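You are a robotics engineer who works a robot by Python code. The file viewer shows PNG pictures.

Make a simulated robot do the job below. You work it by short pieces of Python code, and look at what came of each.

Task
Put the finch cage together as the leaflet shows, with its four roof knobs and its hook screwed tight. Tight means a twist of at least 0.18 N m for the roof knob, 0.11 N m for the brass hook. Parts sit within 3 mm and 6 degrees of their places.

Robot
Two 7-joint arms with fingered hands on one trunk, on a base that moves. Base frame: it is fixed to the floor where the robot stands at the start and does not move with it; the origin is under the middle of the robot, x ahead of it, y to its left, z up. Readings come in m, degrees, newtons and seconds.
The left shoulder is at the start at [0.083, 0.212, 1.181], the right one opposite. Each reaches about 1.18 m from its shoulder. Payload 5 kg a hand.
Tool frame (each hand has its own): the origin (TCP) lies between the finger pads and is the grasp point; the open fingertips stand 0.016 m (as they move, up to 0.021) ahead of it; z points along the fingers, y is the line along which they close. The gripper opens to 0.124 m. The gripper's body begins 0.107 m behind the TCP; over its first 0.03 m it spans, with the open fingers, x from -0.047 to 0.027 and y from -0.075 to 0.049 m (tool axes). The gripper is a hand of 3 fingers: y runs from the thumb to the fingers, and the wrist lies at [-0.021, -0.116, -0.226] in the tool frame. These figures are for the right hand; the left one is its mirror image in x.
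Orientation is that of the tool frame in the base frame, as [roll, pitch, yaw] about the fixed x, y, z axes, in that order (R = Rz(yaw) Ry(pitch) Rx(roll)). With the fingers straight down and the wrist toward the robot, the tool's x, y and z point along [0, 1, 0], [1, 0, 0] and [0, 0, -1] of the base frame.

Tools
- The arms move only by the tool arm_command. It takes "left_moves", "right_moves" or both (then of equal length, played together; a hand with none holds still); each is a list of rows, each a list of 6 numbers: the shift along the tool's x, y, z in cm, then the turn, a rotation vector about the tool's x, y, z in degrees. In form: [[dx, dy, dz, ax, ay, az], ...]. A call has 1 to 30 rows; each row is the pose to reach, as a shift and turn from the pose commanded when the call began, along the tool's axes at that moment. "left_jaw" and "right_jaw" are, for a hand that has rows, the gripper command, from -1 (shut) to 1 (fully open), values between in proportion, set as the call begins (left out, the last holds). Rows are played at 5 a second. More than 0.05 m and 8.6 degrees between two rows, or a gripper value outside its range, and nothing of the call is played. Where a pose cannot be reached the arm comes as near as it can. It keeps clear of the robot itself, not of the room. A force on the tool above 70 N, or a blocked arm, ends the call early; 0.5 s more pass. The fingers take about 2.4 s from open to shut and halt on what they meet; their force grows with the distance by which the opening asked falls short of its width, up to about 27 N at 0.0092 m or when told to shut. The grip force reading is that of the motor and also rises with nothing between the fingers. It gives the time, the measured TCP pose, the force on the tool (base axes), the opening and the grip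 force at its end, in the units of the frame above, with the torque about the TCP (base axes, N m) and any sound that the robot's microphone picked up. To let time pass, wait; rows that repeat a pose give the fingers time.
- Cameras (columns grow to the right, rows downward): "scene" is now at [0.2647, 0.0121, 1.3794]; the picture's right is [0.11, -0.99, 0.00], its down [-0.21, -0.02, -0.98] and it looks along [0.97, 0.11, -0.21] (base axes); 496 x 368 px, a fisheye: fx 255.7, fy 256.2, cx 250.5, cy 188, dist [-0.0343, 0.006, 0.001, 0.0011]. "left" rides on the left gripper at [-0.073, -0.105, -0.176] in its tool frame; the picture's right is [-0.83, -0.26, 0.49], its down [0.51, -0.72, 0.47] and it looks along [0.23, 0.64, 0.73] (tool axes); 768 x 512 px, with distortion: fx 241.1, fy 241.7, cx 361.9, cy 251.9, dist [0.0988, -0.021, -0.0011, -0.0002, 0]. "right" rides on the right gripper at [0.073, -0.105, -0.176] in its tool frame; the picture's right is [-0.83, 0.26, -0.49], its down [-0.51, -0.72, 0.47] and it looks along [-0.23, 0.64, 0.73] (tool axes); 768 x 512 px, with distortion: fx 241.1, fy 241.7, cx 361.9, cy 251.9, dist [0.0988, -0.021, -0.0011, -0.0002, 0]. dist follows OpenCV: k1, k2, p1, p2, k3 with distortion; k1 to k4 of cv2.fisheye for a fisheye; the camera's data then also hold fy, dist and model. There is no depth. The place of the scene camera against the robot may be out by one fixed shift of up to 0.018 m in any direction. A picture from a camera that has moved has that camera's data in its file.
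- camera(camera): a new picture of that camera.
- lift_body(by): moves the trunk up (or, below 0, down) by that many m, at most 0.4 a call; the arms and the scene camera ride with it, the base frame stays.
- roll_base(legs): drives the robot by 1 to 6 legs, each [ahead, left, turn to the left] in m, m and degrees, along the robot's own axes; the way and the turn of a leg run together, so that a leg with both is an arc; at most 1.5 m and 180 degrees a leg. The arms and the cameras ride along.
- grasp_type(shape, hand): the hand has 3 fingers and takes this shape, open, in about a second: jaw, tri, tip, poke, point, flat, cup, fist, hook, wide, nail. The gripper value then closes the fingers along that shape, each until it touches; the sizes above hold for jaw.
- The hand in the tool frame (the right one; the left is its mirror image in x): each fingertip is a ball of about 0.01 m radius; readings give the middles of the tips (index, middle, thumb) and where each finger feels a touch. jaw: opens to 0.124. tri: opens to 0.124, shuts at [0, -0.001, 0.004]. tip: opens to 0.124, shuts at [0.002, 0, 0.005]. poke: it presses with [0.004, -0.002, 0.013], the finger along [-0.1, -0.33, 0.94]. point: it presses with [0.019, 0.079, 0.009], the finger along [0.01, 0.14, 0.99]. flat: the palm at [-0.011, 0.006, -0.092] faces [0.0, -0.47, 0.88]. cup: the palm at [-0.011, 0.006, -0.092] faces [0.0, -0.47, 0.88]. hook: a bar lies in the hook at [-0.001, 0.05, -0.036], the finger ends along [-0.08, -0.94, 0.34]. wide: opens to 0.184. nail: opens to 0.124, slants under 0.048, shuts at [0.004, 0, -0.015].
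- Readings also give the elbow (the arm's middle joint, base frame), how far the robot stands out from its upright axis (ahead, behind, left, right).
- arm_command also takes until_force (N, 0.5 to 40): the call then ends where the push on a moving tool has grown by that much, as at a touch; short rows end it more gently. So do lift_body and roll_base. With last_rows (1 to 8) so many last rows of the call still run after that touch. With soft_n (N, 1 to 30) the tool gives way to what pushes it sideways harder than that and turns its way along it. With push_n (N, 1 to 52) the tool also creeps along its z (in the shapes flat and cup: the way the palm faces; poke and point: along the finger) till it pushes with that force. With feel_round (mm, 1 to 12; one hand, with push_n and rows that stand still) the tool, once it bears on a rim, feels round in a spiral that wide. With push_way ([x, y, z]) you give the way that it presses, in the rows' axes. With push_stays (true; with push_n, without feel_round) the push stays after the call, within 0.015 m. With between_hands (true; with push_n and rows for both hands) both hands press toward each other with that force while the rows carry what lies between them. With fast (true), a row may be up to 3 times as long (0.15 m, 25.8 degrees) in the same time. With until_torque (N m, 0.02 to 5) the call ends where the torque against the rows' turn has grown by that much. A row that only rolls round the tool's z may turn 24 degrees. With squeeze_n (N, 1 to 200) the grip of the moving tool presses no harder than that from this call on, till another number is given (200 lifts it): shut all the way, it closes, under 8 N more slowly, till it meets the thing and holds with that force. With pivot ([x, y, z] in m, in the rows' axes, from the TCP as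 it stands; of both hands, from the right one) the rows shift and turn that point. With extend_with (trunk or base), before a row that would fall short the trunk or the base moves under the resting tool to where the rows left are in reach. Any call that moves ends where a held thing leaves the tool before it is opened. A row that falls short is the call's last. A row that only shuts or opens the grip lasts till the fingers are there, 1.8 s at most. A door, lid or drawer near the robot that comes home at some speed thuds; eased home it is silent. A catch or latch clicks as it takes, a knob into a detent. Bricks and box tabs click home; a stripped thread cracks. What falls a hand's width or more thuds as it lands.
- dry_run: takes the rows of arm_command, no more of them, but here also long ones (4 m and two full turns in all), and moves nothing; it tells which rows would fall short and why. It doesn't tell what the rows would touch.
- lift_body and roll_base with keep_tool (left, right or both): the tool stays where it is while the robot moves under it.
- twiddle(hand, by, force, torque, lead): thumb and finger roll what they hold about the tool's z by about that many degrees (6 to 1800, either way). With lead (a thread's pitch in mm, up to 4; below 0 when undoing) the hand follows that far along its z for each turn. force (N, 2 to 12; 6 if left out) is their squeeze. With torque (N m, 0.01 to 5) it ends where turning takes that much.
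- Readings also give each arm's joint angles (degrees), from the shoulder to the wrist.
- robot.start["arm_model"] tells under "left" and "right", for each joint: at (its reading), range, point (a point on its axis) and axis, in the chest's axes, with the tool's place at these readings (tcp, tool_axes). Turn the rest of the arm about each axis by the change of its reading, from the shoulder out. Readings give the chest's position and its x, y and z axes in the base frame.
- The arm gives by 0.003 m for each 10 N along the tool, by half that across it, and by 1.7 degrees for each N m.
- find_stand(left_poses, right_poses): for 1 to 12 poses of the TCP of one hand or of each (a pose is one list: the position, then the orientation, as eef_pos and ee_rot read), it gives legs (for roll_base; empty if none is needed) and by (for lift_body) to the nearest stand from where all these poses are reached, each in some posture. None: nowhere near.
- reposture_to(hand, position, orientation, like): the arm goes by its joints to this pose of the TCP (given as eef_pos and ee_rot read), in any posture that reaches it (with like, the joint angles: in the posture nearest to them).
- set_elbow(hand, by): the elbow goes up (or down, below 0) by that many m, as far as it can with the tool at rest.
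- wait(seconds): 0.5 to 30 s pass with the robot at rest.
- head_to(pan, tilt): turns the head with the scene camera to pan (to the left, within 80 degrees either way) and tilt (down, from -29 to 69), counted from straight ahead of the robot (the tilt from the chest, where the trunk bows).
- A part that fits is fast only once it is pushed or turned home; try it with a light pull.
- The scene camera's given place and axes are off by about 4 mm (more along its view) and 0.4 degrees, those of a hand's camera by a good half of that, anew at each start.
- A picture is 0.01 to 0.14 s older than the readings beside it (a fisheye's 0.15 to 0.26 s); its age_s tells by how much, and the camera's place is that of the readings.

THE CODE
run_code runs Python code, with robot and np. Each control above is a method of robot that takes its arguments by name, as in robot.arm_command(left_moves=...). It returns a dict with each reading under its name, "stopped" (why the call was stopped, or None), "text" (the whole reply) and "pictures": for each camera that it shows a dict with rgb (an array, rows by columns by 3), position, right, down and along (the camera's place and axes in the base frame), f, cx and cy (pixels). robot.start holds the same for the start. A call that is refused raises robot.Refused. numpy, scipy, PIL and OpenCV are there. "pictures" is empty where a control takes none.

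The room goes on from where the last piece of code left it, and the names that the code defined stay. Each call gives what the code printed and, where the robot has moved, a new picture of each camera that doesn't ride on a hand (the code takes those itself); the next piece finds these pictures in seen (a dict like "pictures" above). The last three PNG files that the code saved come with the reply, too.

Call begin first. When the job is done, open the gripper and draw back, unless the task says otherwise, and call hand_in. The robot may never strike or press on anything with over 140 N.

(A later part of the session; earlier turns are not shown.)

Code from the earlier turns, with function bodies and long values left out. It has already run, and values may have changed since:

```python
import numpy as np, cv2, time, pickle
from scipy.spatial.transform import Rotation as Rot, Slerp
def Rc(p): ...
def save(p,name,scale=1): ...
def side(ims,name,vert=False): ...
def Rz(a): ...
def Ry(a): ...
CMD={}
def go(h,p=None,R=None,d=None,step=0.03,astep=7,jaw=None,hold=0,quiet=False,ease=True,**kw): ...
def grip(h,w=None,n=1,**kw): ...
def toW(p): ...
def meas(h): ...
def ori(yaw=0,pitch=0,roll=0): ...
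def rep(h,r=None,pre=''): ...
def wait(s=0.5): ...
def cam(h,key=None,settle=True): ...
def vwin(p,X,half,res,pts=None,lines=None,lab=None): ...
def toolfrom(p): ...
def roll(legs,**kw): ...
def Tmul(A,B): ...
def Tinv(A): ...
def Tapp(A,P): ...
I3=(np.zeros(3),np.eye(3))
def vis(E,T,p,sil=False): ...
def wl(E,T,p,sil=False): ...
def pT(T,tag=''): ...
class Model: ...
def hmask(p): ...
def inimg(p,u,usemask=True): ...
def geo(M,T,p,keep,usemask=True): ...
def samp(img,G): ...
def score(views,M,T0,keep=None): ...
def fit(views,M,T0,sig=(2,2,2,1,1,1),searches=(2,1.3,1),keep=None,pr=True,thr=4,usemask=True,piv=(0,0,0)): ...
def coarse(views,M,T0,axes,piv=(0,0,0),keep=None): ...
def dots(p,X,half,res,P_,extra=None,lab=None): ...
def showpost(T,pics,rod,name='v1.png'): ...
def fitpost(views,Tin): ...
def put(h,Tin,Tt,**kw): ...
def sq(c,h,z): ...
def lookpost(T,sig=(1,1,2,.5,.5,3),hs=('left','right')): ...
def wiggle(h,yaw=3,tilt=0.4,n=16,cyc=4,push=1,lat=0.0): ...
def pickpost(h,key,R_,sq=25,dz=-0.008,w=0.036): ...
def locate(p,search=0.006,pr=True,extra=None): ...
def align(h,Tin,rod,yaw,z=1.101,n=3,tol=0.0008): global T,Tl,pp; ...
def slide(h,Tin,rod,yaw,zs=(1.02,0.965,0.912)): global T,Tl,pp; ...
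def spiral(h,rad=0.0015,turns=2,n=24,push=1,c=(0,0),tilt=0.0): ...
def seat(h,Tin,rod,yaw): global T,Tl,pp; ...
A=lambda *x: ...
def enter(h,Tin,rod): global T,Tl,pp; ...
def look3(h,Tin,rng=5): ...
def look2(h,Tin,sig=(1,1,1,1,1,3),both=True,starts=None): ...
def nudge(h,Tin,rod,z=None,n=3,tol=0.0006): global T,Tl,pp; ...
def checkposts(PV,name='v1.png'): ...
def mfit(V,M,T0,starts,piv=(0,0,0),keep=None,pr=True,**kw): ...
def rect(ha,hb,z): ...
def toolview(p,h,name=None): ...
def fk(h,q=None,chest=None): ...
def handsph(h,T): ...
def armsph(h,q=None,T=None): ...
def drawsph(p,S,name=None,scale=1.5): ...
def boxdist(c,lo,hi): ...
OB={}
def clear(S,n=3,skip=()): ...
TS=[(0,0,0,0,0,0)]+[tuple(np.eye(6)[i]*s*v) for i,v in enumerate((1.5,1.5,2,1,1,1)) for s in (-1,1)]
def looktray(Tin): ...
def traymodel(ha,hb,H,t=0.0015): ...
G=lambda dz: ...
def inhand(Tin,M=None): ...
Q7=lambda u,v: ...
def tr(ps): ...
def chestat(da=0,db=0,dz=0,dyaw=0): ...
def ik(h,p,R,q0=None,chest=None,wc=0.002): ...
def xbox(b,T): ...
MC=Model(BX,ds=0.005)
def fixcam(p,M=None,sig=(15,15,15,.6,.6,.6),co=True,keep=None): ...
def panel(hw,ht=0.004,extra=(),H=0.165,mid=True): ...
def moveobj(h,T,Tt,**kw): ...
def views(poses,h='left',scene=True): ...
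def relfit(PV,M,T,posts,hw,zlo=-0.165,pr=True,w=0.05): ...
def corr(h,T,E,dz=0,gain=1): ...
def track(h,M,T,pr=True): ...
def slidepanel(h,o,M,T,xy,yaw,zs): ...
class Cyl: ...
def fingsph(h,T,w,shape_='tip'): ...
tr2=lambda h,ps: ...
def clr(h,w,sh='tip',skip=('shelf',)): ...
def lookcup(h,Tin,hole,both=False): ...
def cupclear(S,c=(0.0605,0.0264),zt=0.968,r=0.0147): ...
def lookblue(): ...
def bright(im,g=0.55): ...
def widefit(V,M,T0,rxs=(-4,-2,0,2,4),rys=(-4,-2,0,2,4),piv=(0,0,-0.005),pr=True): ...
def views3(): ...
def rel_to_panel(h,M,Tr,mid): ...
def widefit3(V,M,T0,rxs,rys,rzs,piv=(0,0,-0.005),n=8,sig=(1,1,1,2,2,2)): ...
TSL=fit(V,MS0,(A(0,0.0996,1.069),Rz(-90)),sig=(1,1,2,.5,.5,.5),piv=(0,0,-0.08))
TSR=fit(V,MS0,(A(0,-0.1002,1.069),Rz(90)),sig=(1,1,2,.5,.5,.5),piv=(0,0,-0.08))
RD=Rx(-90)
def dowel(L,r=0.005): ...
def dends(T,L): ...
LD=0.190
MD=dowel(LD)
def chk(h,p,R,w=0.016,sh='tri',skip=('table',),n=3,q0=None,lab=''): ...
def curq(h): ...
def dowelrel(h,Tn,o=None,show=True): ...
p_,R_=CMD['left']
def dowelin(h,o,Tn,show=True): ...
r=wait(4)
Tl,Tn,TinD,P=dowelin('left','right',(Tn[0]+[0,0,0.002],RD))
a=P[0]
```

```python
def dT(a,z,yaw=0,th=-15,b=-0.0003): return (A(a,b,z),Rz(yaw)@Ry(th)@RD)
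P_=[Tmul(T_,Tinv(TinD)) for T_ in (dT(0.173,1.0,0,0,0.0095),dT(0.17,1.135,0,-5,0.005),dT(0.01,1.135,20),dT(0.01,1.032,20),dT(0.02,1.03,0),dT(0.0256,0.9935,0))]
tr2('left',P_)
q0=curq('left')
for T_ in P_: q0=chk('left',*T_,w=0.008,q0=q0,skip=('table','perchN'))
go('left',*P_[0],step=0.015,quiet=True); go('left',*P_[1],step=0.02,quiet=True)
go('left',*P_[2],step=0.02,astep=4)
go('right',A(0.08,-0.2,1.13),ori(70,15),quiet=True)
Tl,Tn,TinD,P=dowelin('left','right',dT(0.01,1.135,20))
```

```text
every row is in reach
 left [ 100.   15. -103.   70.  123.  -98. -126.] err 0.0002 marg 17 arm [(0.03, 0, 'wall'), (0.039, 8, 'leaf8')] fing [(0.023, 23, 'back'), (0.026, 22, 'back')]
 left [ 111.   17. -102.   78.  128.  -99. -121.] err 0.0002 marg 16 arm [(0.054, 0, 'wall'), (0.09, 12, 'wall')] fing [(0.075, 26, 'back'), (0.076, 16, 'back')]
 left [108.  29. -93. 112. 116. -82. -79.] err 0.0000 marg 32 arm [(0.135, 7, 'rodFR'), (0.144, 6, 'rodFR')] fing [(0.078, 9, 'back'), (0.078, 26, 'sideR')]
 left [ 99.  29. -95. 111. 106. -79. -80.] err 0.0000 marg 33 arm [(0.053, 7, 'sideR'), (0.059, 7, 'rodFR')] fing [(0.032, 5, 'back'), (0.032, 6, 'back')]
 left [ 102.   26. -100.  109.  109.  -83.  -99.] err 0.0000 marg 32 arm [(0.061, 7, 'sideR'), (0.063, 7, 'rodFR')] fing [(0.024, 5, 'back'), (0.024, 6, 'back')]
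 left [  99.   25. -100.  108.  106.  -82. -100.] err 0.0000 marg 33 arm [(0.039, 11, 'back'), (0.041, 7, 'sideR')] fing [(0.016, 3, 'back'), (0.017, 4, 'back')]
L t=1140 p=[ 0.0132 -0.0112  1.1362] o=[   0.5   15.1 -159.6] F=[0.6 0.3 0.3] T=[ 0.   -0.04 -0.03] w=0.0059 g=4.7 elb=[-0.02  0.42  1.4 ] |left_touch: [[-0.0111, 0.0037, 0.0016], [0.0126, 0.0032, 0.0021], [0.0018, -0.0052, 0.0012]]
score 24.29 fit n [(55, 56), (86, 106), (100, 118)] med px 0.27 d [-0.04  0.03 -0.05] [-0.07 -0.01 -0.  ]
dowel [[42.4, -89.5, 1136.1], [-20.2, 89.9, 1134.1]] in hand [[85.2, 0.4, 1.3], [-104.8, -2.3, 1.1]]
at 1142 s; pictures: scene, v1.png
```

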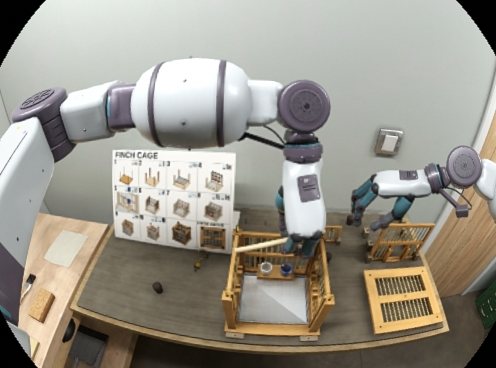

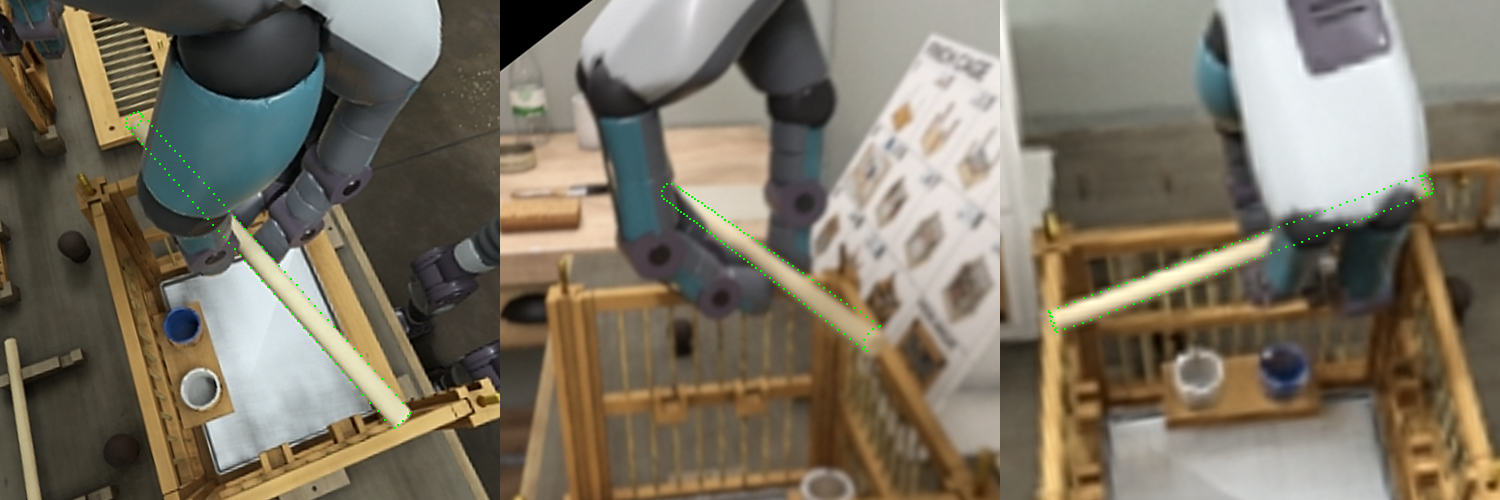

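```python
moveobj('left',Tn,dT(0.01,1.085,21),step=0.012,quiet=True)
r=go('left',d=[0,0,-0.05],step=0.005,until_force=2,filt=0)
if not r['stopped']:
    Tl,Tn,TinD,P=dowelin('left','right',dT(0.01,1.035,21),False)
    moveobj('left',Tn,dT(0.0256,1.025,0),step=0.004,astep=2.5,until_force=2)
    Tl,Tn,TinD,P=dowelin('left','right',dT(0.0256,1.025,0))
```

```text
L t=1147 p=[ 0.0119 -0.0115  1.0366] o=[   0.2   15.3 -158.2] F=[0.  0.1 0.4] T=[-0.    0.04  0.01] w=0.006 g=5.0 elb=[-0.02  0.42  1.35] |left_touch: [[-0.0109, 0.0043, 0.0022], [0.0128, 0.0043, 0.0018], [0.0008, -0.0049, 0.0012]]
score 23.79 fit n [(55, 56), (93, 106), (91, 118)] med px 0.26 d [ 0.01 -0.01 -0.02] [ 0.02 -0.01 -0.  ]
dowel [[43.5, -90.2, 1033.6], [-23.5, 87.6, 1035.6]] in hand [[85.3, 2.0, 2.9], [-104.6, -2.1, 1.7]]
L t=1150 p=[ 0.024  -0.0108  1.0266] o=[   0.7   15.2 -178.1] F=[-0.2 -0.4 -0.1] T=[-0.03 -0.05  0.02] w=0.0046 g=4.8 elb=[-0.01  0.4   1.34] |left_touch: [[-0.012, 0.0043, 0.0015], [0.0132, 0.0046, 0.002], [0.0003, -0.006, 0.0009]]
score 25.52 fit n [(55, 57), (99, 106), (92, 112)] med px 0.21 d [ 0.17 -0.09  0.  ] [-0.11 -0.19  0.  ]
dowel [[29.9, -94.5, 1024.7], [22.3, 95.3, 1024.5]] in hand [[84.6, -0.9, 4.3], [-105.3, 0.2, 1.1]]
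at 1150 s; pictures: scene, v1.png
```

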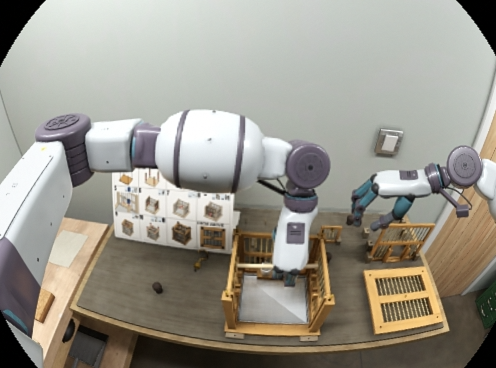

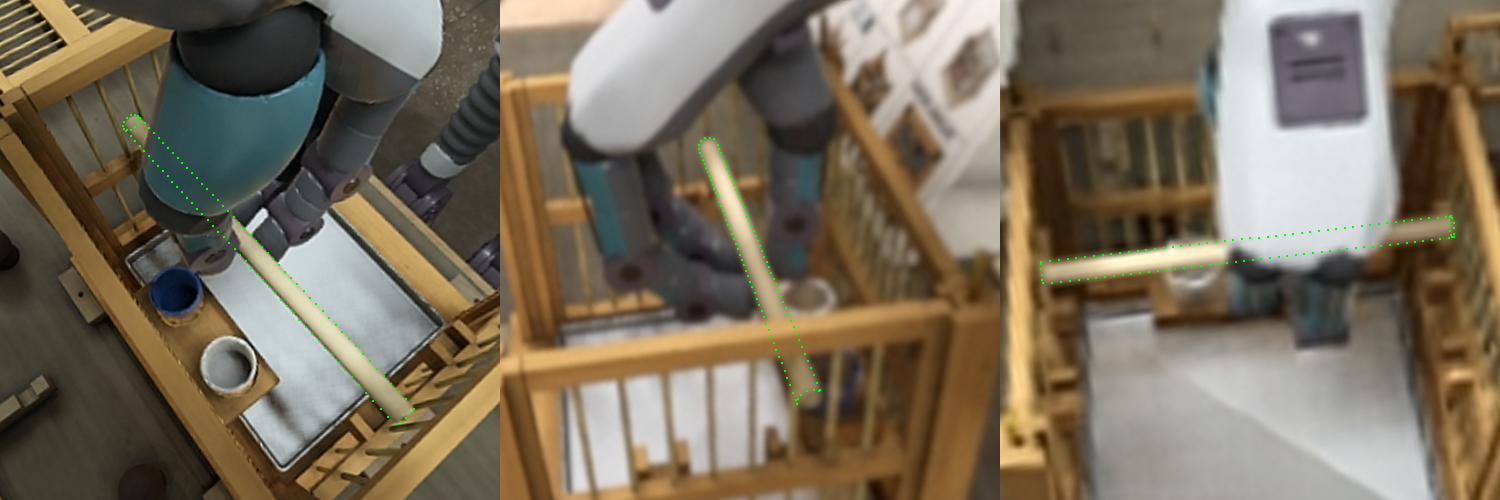

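```python
def dalign(h,Tn,a,z,yaw=-0.27,b=-0.0002,**kw):
    d=Tn[1][:,2]; dt=Rz(yaw)@A(0,1,0); ax=np.cross(d,dt); R=Rot.from_rotvec(ax).as_matrix()
    Tt=(A(a,b,z),R@Tn[1]); r=moveobj(h,Tn,Tt,**kw); return Tt,r
Tt,r=dalign('left',Tn,0.02585,1.0095,step=0.003,astep=1,until_force=2)
Tl,Tn,TinD,P=dowelin('left','right',Tt,False)
BRK=[((0.004,s*0.026-0.0105,-0.089),(0.012,s*0.026+0.0105,-0.081)) for s in (-1,1)]+[((0.004,s*0.026+t*0.00815-0.00235,-0.081),(0.012,s*0.026+t*0.00815+0.00235,-0.069)) for s in (-1,1) for t in (-1,1)]
MS=panel(0.078,extra=BRK)
def showends(P,Tn):
    side([side([dots(p,e+[0,0,-0.008],0.025,0.00014,np.vstack([MD.pts(Tn,p),MS.pts(TSL,p),MS.pts(TSR,p)])) for p in P],None) for e in dends(Tn,LD)],'v1.png',True)
showends(P,Tn)
```

```text
L t=1152 p=[ 0.0226 -0.0113  1.0128] o=[  0.7  15.1 179.3] F=[-0.3 -0.3 -0.5] T=[ 0.01 -0.    0.  ] w=0.0033 g=5.3 elb=[-0.01  0.4   1.34] |left_touch: [[-0.0109, 0.0043, 0.0022], [0.0127, 0.0036, 0.0021], [0.0014, -0.0057, 0.0011]]
score 25.78 fit n [(55, 56), (95, 106), (88, 112)] med px 0.14 d [-0.01 -0.   -0.02] [-0.02  0.02  0.  ]
dowel [[23.5, -93.9, 1009.7], [28.3, 96.1, 1009.3]] in hand [[83.7, 0.5, 2.8], [-106.3, -1.6, 2.1]]
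at 1153 s; pictures: scene, v1.png
```

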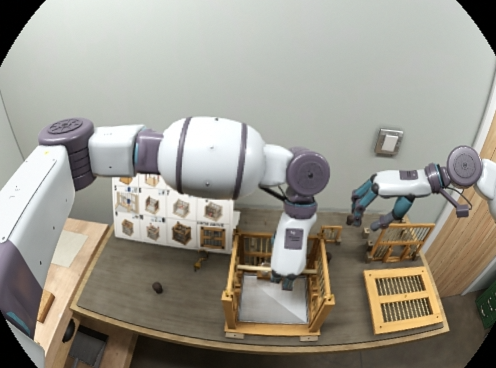

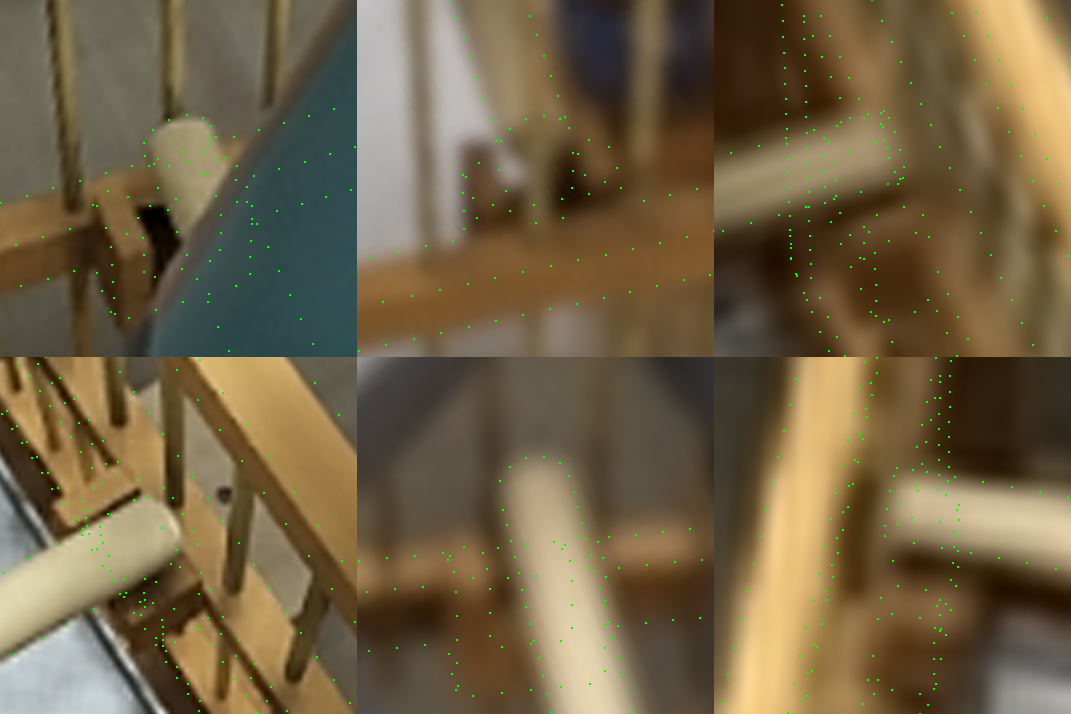

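```python
Tt,r=dalign('left',Tn,0.02585,1.0065,step=0.002,astep=0.6,until_force=2)
Tl,Tn,TinD,P=dowelin('left','right',Tt,False); showends(P,Tn)
```

```text
L t=1154 p=[ 0.024  -0.0121  1.0075] o=[   0.6   15.  -179.6] F=[-0.3 -0.8  0.3] T=[-0.02 -0.04  0.01] w=0.0045 g=5.2 elb=[-0.01  0.4   1.34] |left_touch: [[-0.0124, 0.0043, 0.0023], [0.0129, 0.004, 0.0024], [0.0016, -0.0056, 0.0016]]
score 25.38 fit n [(54, 56), (96, 106), (89, 112)] med px 0.25 d [ 0.   -0.08 -0.03] [-0.1  -0.02 -0.  ]
dowel [[25.1, -96.6, 1007.9], [25.8, 93.4, 1007.7]] in hand [[85.4, 0.7, 2.7], [-104.6, -1.7, 1.1]]
at 1155 s; pictures: scene, v1.png
```

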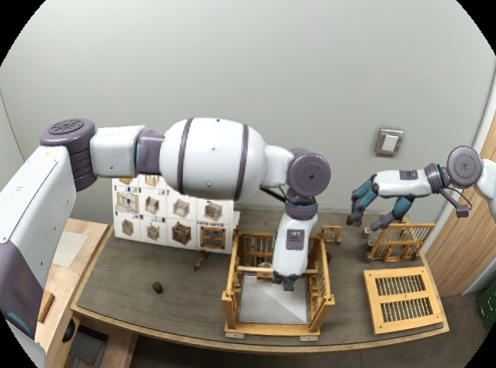

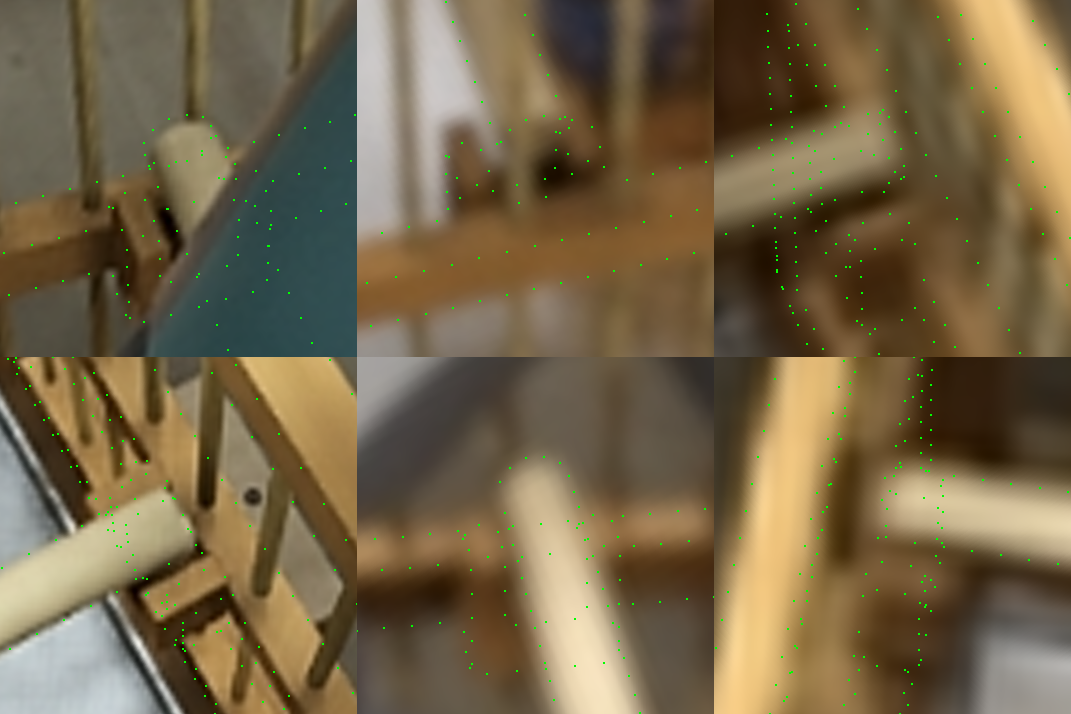

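```python
r=go('left',d=[0.0003,0.0012,-0.0065],step=0.001,until_force=1.2,filt=0,ease=False)
Tl,Tn,TinD,P=dowelin('left','right',(Tn[0]+[0.0003,0.0012,-0.0065],Tn[1]),False); showends(P,Tn)
```

```text
L t=1156 p=[ 0.025  -0.0117  1.0025] o=[   0.6   15.  -179.6] F=[-0.1  0.7 -0.1] T=[-0.01  0.03  0.01] w=0.0045 g=5.0 elb=[-0.01  0.39  1.33] |left_touch: [[-0.011, 0.0044, 0.0011], [0.0136, 0.0043, 0.002], [0.0009, -0.0046, 0.0001]]
score 24.63 fit n [(54, 55), (96, 106), (88, 112)] med px 0.25 d [-0.01 -0.02  0.1 ] [-0.04 -0.01 -0.  ]
dowel [[25.8, -94.7, 1000.6], [26.2, 95.3, 1000.0]] in hand [[84.7, 0.9, 3.0], [-105.3, -1.2, 1.7]]
at 1157 s; pictures: scene, v1.png
```

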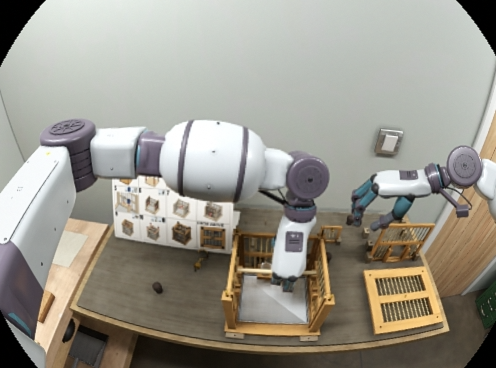

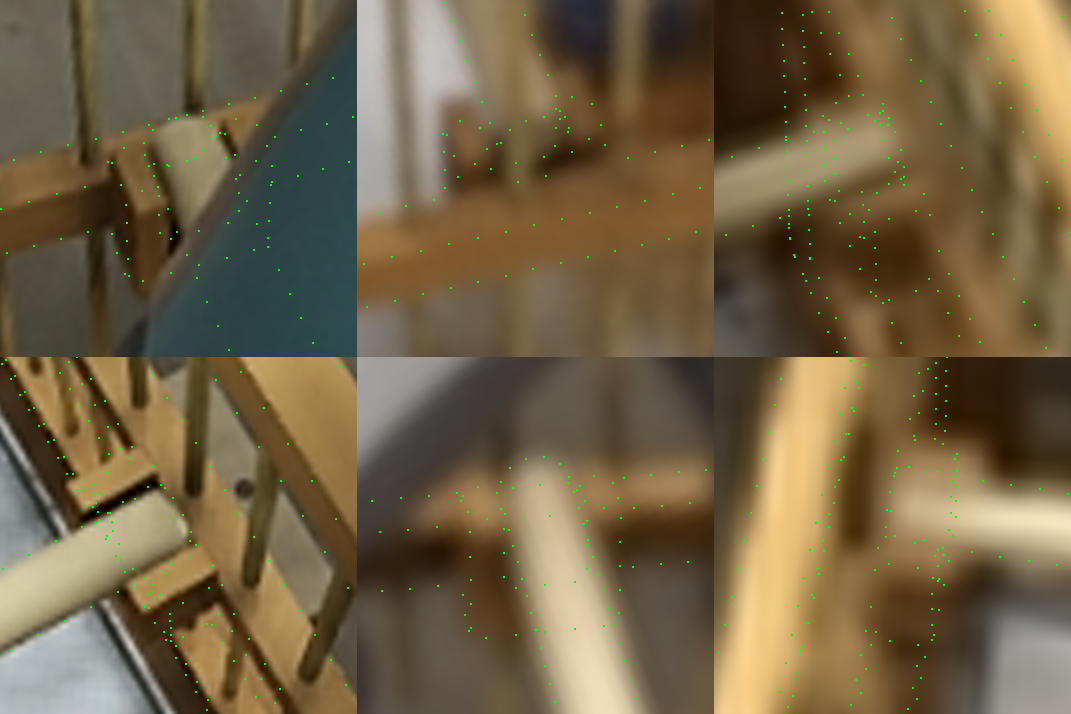

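```python
r=go('left',d=[0,-0.0004,-0.008],step=0.0007,until_force=1.2,filt=0,ease=False)
Tl,Tn,TinD,P=dowelin('left','right',(A(0.026,0,0.9938),Tn[1]),False); showends(P,Tn)
```

```text
L t=1160 p=[ 0.0251 -0.0121  0.9956] o=[   0.6   15.  -179.6] F=[ 1.9 -0.1 -0.2] T=[-0.01 -0.01  0.02] w=0.0046 g=5.4 elb=[-0.01  0.4   1.33] STOP:stopped in row 12 (left hand): the force on the tool changed by as much as was asked; the commanded pose now lies on the row's line, as far along as the tool got |left_touch: [[-0.0124, 0.0042, -0.004], [0.013, 0.0028, -0.0014], [0.0, -0.0042, -0.0041]] |stopped in row 12 (left hand): the force on the tool changed by as much as was asked; the commanded pose now lies on the row's line, as far along as the tool got
score 21.43 fit n [(51, 55), (95, 106), (85, 112)] med px 0.24 d [-0.03 -0.65 -0.01] [-0.44  0.03 -0.  ]
dowel [[26.0, -94.7, 994.4], [24.1, 95.2, 999.8]] in hand [[84.6, 0.9, 2.1], [-105.3, -0.3, -5.6]]
at 1161 s; pictures: scene, v1.png
```

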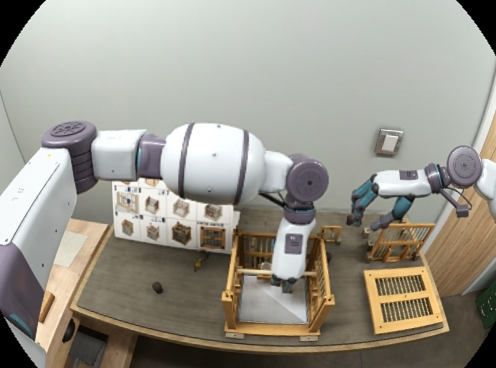

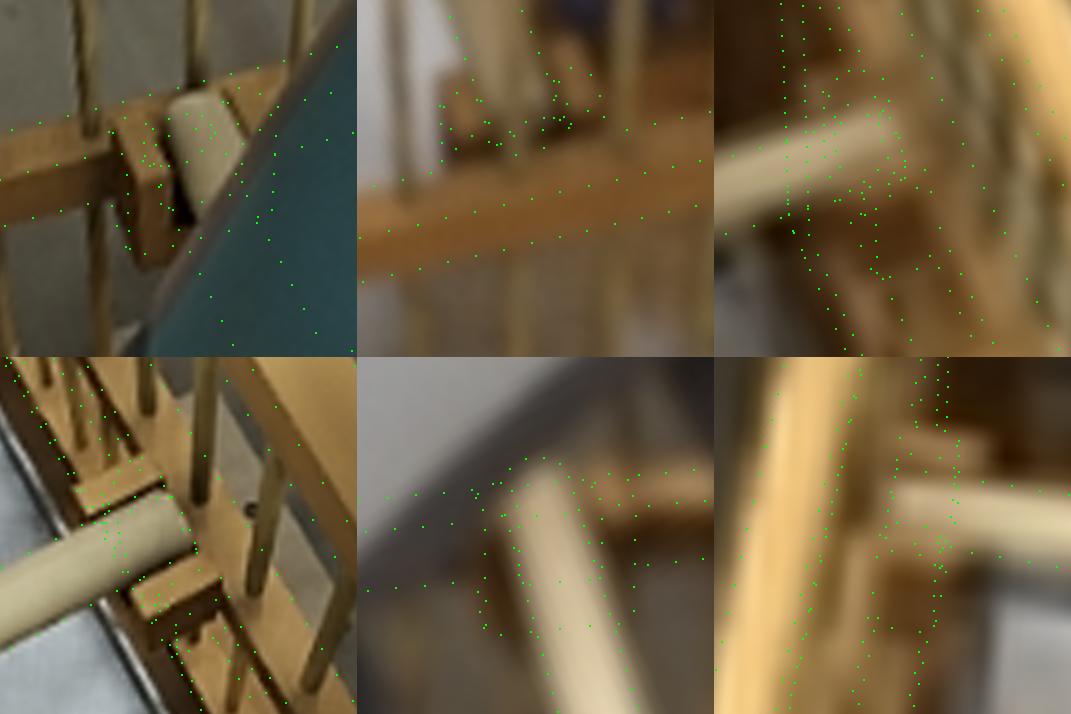

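```python
r=go('left',d=[0.0003,-0.0016,0.0003],step=0.0004,until_force=1.5,filt=0,ease=False,hold=1)
Tl,Tn,TinD,P=dowelin('left','right',(A(0.0255,-0.0005,0.995),Tn[1]),False); showends(P,Tn)
```

```text
L t=1162 p=[ 0.0244 -0.0126  0.9954] o=[   0.6   14.9 -179.6] F=[ 3.   0.5 -0.7] T=[-0.03  0.01  0.02] w=0.0046 g=5.5 elb=[-0.01  0.4   1.33] |left_touch: [[-0.0123, 0.0047, -0.003], [0.0124, 0.0033, -0.0026], [-0.0001, -0.0047, -0.0034]]
score 25.06 fit n [(54, 55), (96, 106), (85, 112)] med px 0.25 d [ 0.02 -0.08 -0.01] [-0.04 -0.01  0.  ]
dowel [[24.3, -95.7, 999.3], [24.3, 94.3, 1000.0]] in hand [[84.6, 1.3, -2.3], [-105.4, -0.8, -5.3]]
at 1163 s; pictures: scene, v1.png
```

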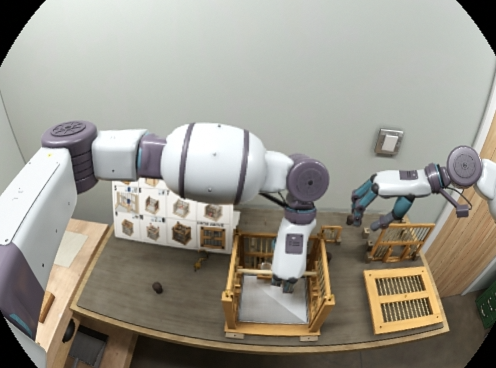

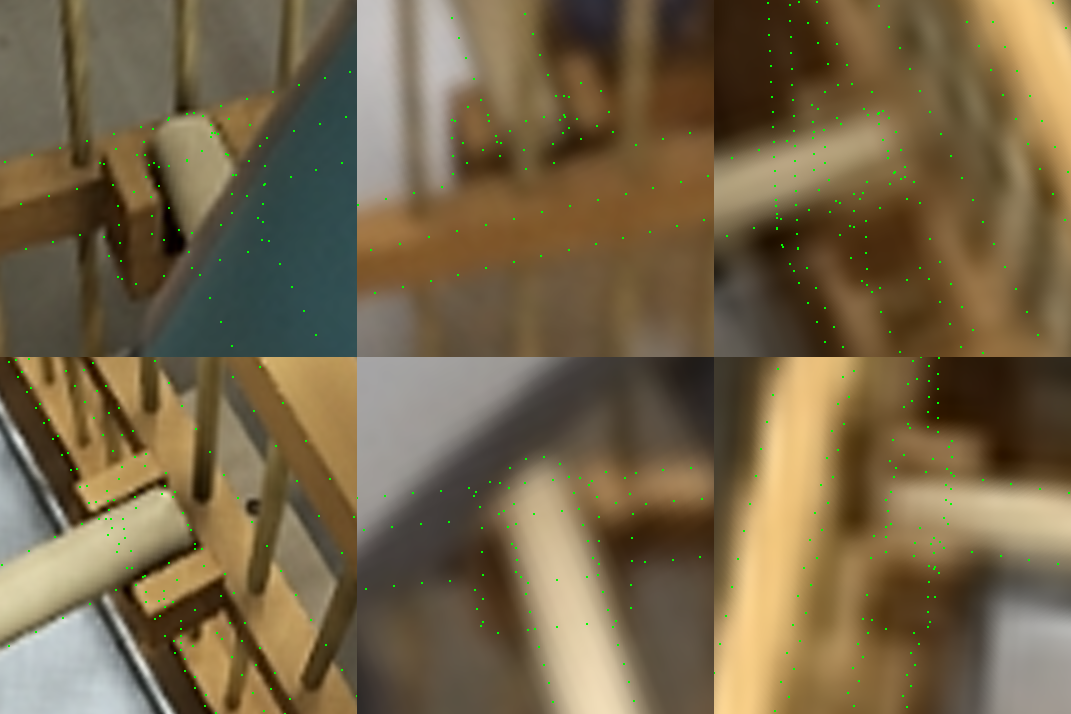

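```python
r=go('left',d=[0.0018,0.0003,-0.001],step=0.0006,until_force=3,filt=0,ease=False,hold=1)
r=go('left',d=[0.0005,0.0,-0.003],step=0.0006,until_force=1.5,filt=0,ease=False,hold=1)
Tl,Tn,TinD,P=dowelin('left','right',(A(0.0255,-0.0005,0.997),Tn[1]),False); showends(P,Tn)
```

```text
L t=1164 p=[ 0.0264 -0.014   0.9954] o=[   0.6   15.  -179.6] F=[ 0.7  0.1 -0.4] T=[0.04 0.   0.04] w=0.0043 g=5.2 elb=[-0.01  0.39  1.33] |left_touch: [[-0.0129, 0.0056, -0.0051], [0.0122, 0.0036, -0.0045], [-0.0003, -0.0037, -0.0049]]
L t=1166 p=[ 0.0275 -0.0132  0.9924] o=[   0.6   14.9 -179.6] F=[0.7 0.2 0.1] T=[-0.02  0.05 -0.02] w=0.0034 g=5.1 elb=[-0.01  0.39  1.33] STOP:stopped in row 7 (left hand): the held thing left the tool; the commanded pose is now the measured one |left_touch: [[-0.0106, 0.0041, -0.0062], None, [-0.0017, -0.0031, -0.0077]] |stopped in row 7 (left hand): the held thing left the tool; the commanded pose is now the measured one
score 24.42 fit n [(51, 52), (96, 106), (83, 112)] med px 0.27 d [ 0.   -0.05 -0.18] [0.03 0.02 0.  ]
dowel [[24.1, -96.4, 998.4], [24.7, 93.6, 1001.4]] in hand [[84.1, 3.1, -5.9], [-105.8, 0.1, -10.8]]
at 1167 s; pictures: scene, v1.png
```

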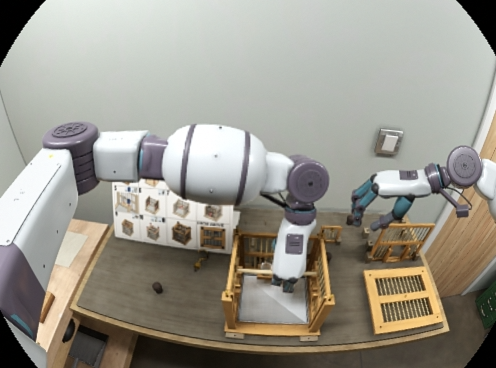

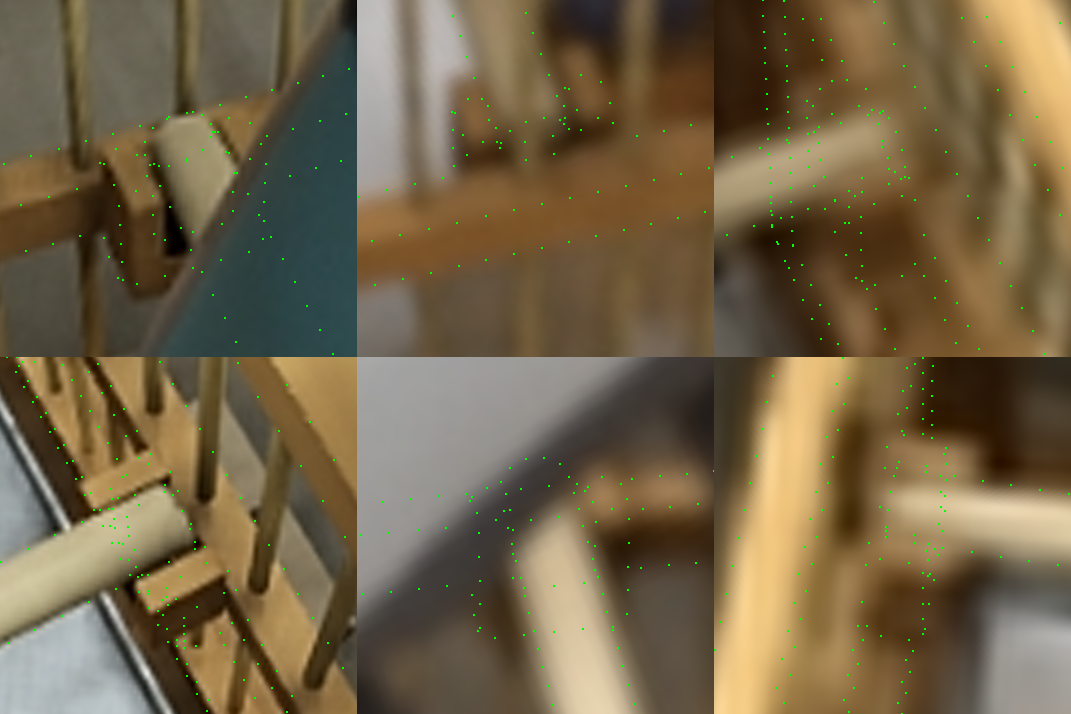

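```python
r=grip('left',0.022,3)
Tl,Tn,TinD,P=dowelin('left','right',(A(0.0255,-0.0005,0.997),Tn[1]),False); showends(P,Tn)
```

```text
L t=1168 p=[ 0.0272 -0.0132  0.9927] o=[   0.6   15.  -179.6] F=[ 0.4 -0.6 -0.4] T=[ 0.    0.02 -0.02] w=0.0217 g=0.0 elb=[-0.01  0.39  1.33] |left_mean force: [0.31, 0.09, -0.13]
score 24.01 fit n [(54, 57), (88, 106), (81, 112)] med px 0.22 d [-0.01 -0.06  0.06] [-0.1  -0.03  0.  ]
dowel [[25.2, -94.9, 994.6], [25.7, 95.1, 996.3]] in hand [[82.8, 2.8, -1.5], [-107.2, 0.1, -5.3]]
at 1168 s; pictures: scene, v1.png
```

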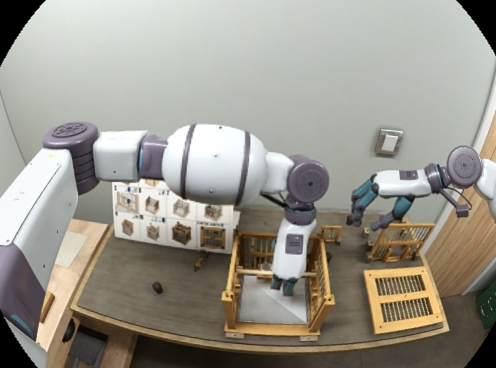

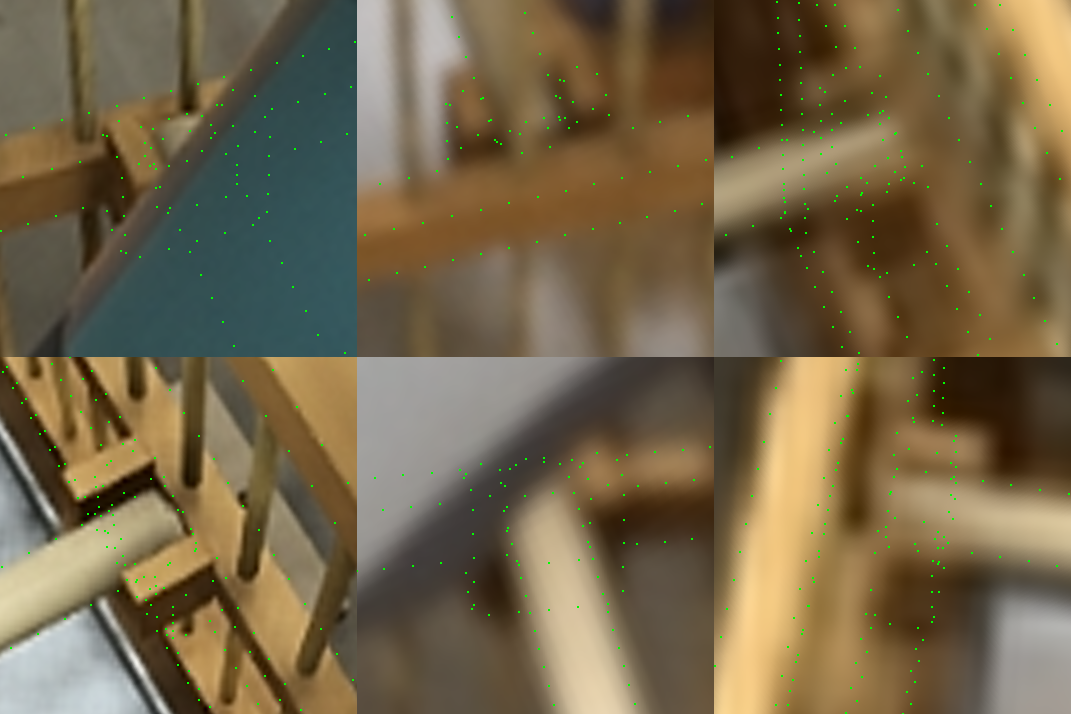

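```python
go('left',d=[-0.005,0,0.022],step=0.004,until_force=2,quiet=True)
go('left',d=[-0.01,0,0.10],step=0.02,quiet=True)
go('left',A(0.0,0.04,1.14),ori(-120,0),quiet=True)
PV=views3(); V=[(p,I3) for p in PV]
TP1=mfit(V,MD,(A(0.0256,0,0.994),RD),TS[:7],sig=(1,1,2,1,1,.01)); print(np.round(dends(TP1,LD)*1000,1).tolist())
showends(PV,TP1)
OB['perchB']=((0.0205,-0.095,0.9885),(0.031,0.095,0.9995)); OB.pop('perchN')
```

```text
score 26.83 fit n [(58, 61), (93, 106), (110, 112)] med px 0.26 d [-0.04 -0.1  -0.01] [-0.06  0.03  0.  ]
[[24.7, -97.0, 996.0], [26.0, 93.0, 995.6]]
at 1175 s; pictures: scene, v1.png
```

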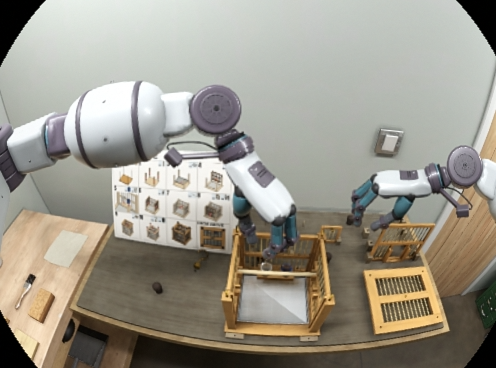

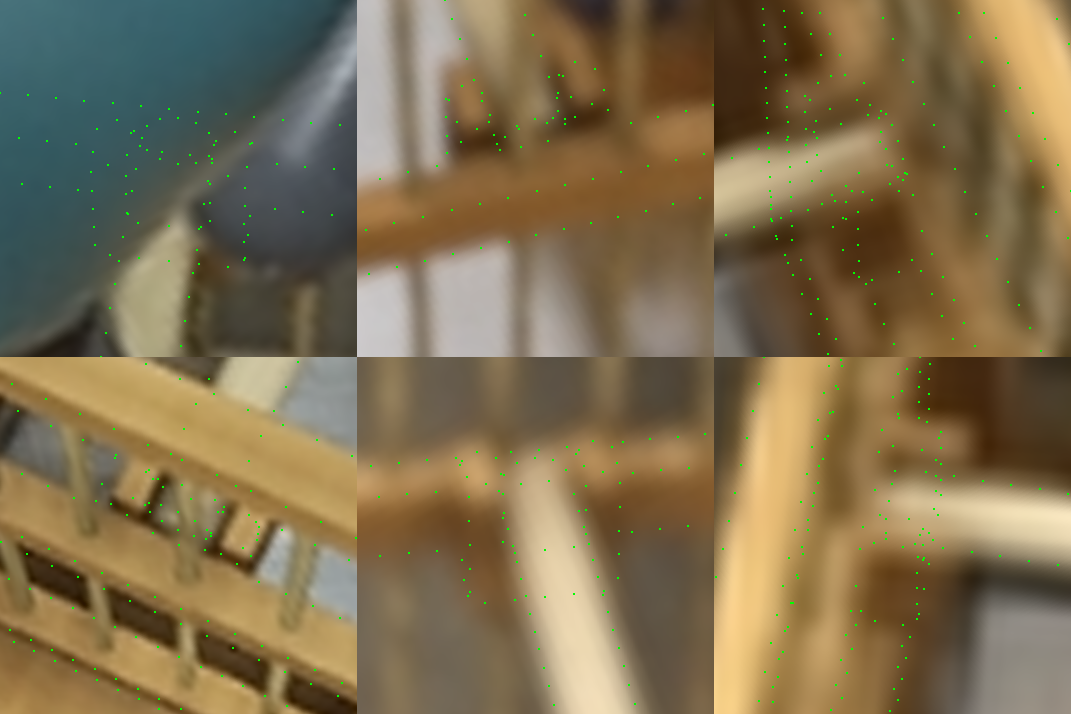

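```python
go('left',A(0.09,0.05,1.125),ori(-65,22),quiet=True)
PV=views3(); V=[(p,I3) for p in PV]
TP1=mfit(V,MD,(A(0.0256,0,0.994),RD),TS[:7],sig=(1,1,2,1,1,.01)); print(np.round(dends(TP1,LD)*1000,1).tolist())
p=PV[0]
side([vwin(p,A(0.0,-0.092,0.993),0.045,0.00013)[0],dots(p,A(0.0,-0.092,0.993),0.045,0.00013,np.vstack([MD.pts(TP1,p),MS.pts(TSR,p)]))],'v1.png')
```

```text
score 27.25 fit n [(109, 118), (97, 106), (112, 112)] med px 0.32 d [ 0.01 -0.08  0.2 ] [-0.03  0.06 -0.  ]
[[25.6, -95.8, 993.9], [25.1, 94.2, 996.0]]
at 1178 s; pictures: scene, v1.png
```

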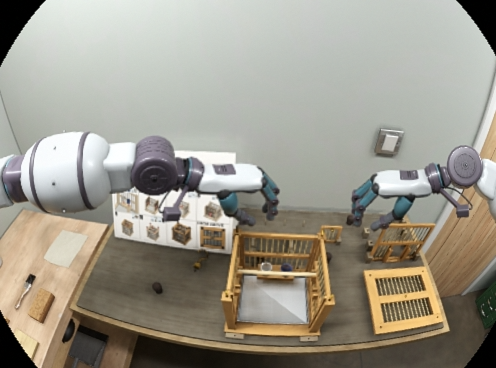

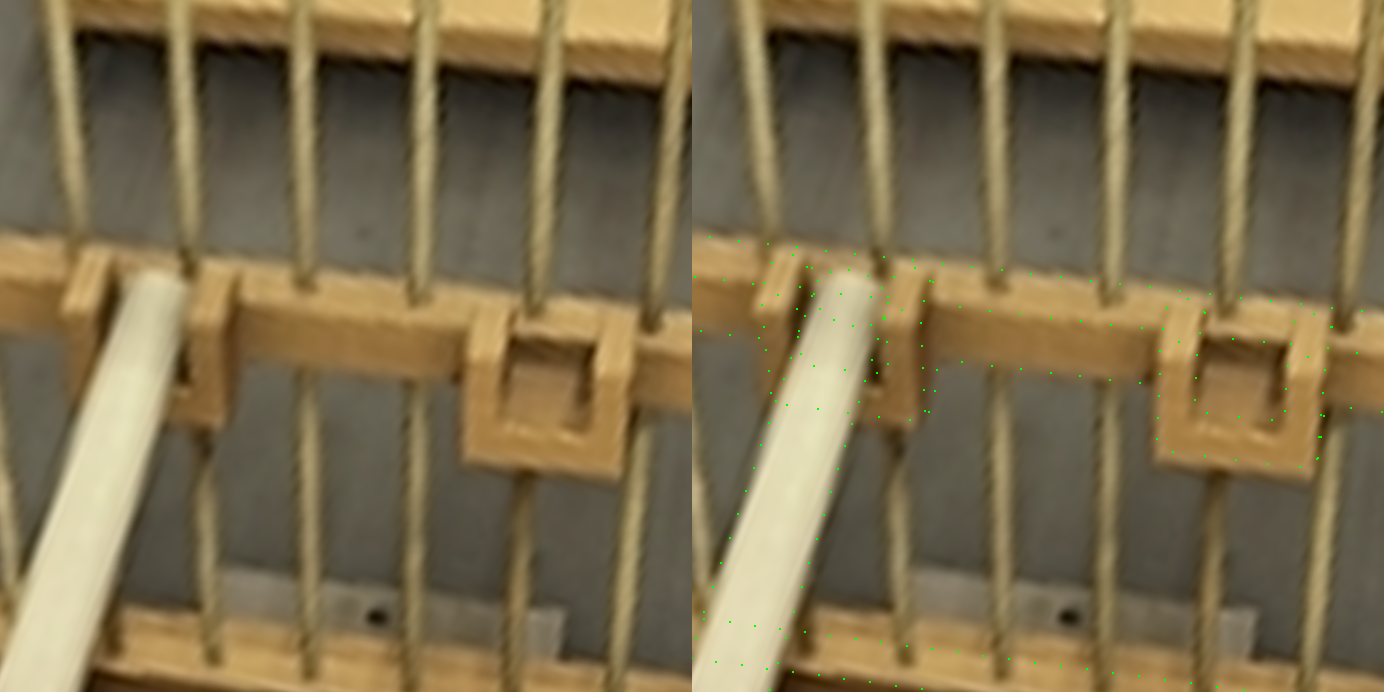

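```python
go('left',d=[0.03,0,0.04],quiet=True)
go('right',A(0.2,-0.22,1.11),ori(85,15),quiet=True)
go('left',A(0.218,0.005,1.1),ori(0,0),quiet=True)
q0=curq('left'); print(q0); rep('left')
def predict(h,p,R,skip=('table',),w=0.017,sh='tri'):
    q0=curq(h); T0=meas(h); S0=armsph(h,q0,T0); q=ik(h,np.array(p),R,q0,wc=0.0)[0] if False else None
    return q0
r=robot.wait(seconds=0.5); print(r['left_elbow'],toW(np.array(r['left_elbow'])))
for i,s in enumerate(armsph('left',q0,meas('left'))): print(i,np.round(s[0],3),round(s[1],3))
```

```text
[104.8  32.  -96.8 109.4  53.1 -77.7  83.5]
L t=1184 p=[0.2186 0.0049 1.1014] o=[0.  0.  0.3] F=[-0.7 -1.2  0. ] T=[ 0.03 -0.02  0.  ] w=0.0217 g=0.0 elb=[-0.03  0.45  1.38]
[0.7028, 0.4133, 1.3726] [-0.0283  0.4486  1.3726]
0 [0.102 0.025 1.327] 0.058
1 [0.148 0.026 1.276] 0.037
2 [0.169 0.01  1.246] 0.024
3 [0.168 0.04  1.246] 0.024
4 [0.207 0.002 1.226] 0.021
5 [0.206 0.041 1.226] 0.021
6 [ 0.247 -0.003  1.203] 0.018
7 [0.246 0.035 1.203] 0.018
8 [ 0.106 -0.068  1.286] 0.021
9 [ 0.119 -0.046  1.283] 0.011
10 [ 0.129 -0.026  1.279] 0.011
11 [0.184 0.005 1.201] 0.02
12 [0.091 0.074 1.331] 0.048
13 [0.079 0.128 1.336] 0.062
14 [0.073 0.157 1.34 ] 0.072
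15 [0.065 0.191 1.343] 0.072
16 [0.058 0.22  1.346] 0.064
17 [0.048 0.268 1.351] 0.045
18 [0.037 0.317 1.356] 0.042
19 [0.026 0.365 1.362] 0.045
20 [0.015 0.414 1.367] 0.05
21 [0.006 0.453 1.371] 0.058
22 [-0.029  0.446  1.371] 0.06
at 1185 s; pictures: scene
```

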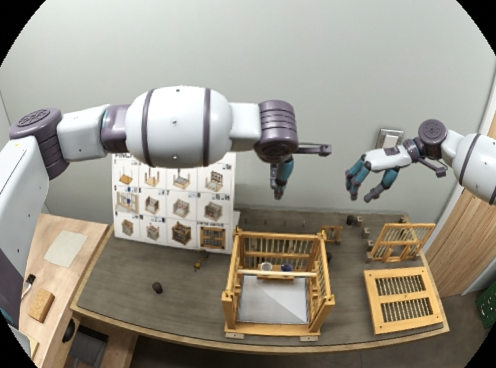

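```python
grip('left',0.017,2)
go('left',A(0.2187,0.007,0.97),ori(0,0),step=0.02,until_force=4); print(clr('left',0.017,'tri',skip=('table','perchF')))
pl=locate(cam('left')); CMD['left']=toolfrom(pl)
go('left',A(0.2187,0.007,0.928),ori(0,0),step=0.008,until_force=3); print(clr('left',0.017,'tri',skip=('table','perchF')))
Tl,Tn,e=dowelrel('left',(A(0.218,0.0095,0.9045),RD),'right')
```

```text
L t=1186 p=[0.2184 0.0052 1.1015] o=[ 0.  -0.1  0.2] F=[0.5 1.  0.3] T=[ 0.02 -0.    0.01] w=0.0187 g=0.0 elb=[-0.03  0.45  1.37] |left_mean force: [0.29, 0.1, 0.13]
L t=1192 p=[0.2202 0.0064 0.9683] o=[-0.  -0.1  0.1] F=[ 1.  -0.3  0.3] T=[ 0.05  0.02 -0.01] w=0.0189 g=0.0 elb=[-0.03  0.44  1.3 ]
[(0.049, 8, 'rodBR'), (0.055, 31, 'k1'), (0.055, 32, 'k1')]
loc left [('s2', 0.0)] [-0.1  0.1  0. ] [-0.01 -0.01  0.01]
L t=1195 p=[0.2185 0.0068 0.9275] o=[-0.  -0.1  0.1] F=[-0.2 -0.2 -0.6] T=[ 0.01  0.03 -0.02] w=0.0189 g=0.0 elb=[-0.03  0.43  1.28]
[(0.02, 8, 'rodBR'), (0.025, 8, 'back'), (0.027, 0, 'back')]
tool [218.1   7.  928.7] [179.87   0.04  90.09]
dowel [[219.1, -85.4, 903.8], [219.1, 104.6, 904.1]] mid-dowel [-1.8 -2.7 20.8]
at 1195 s; pictures: scene, v1.png
```

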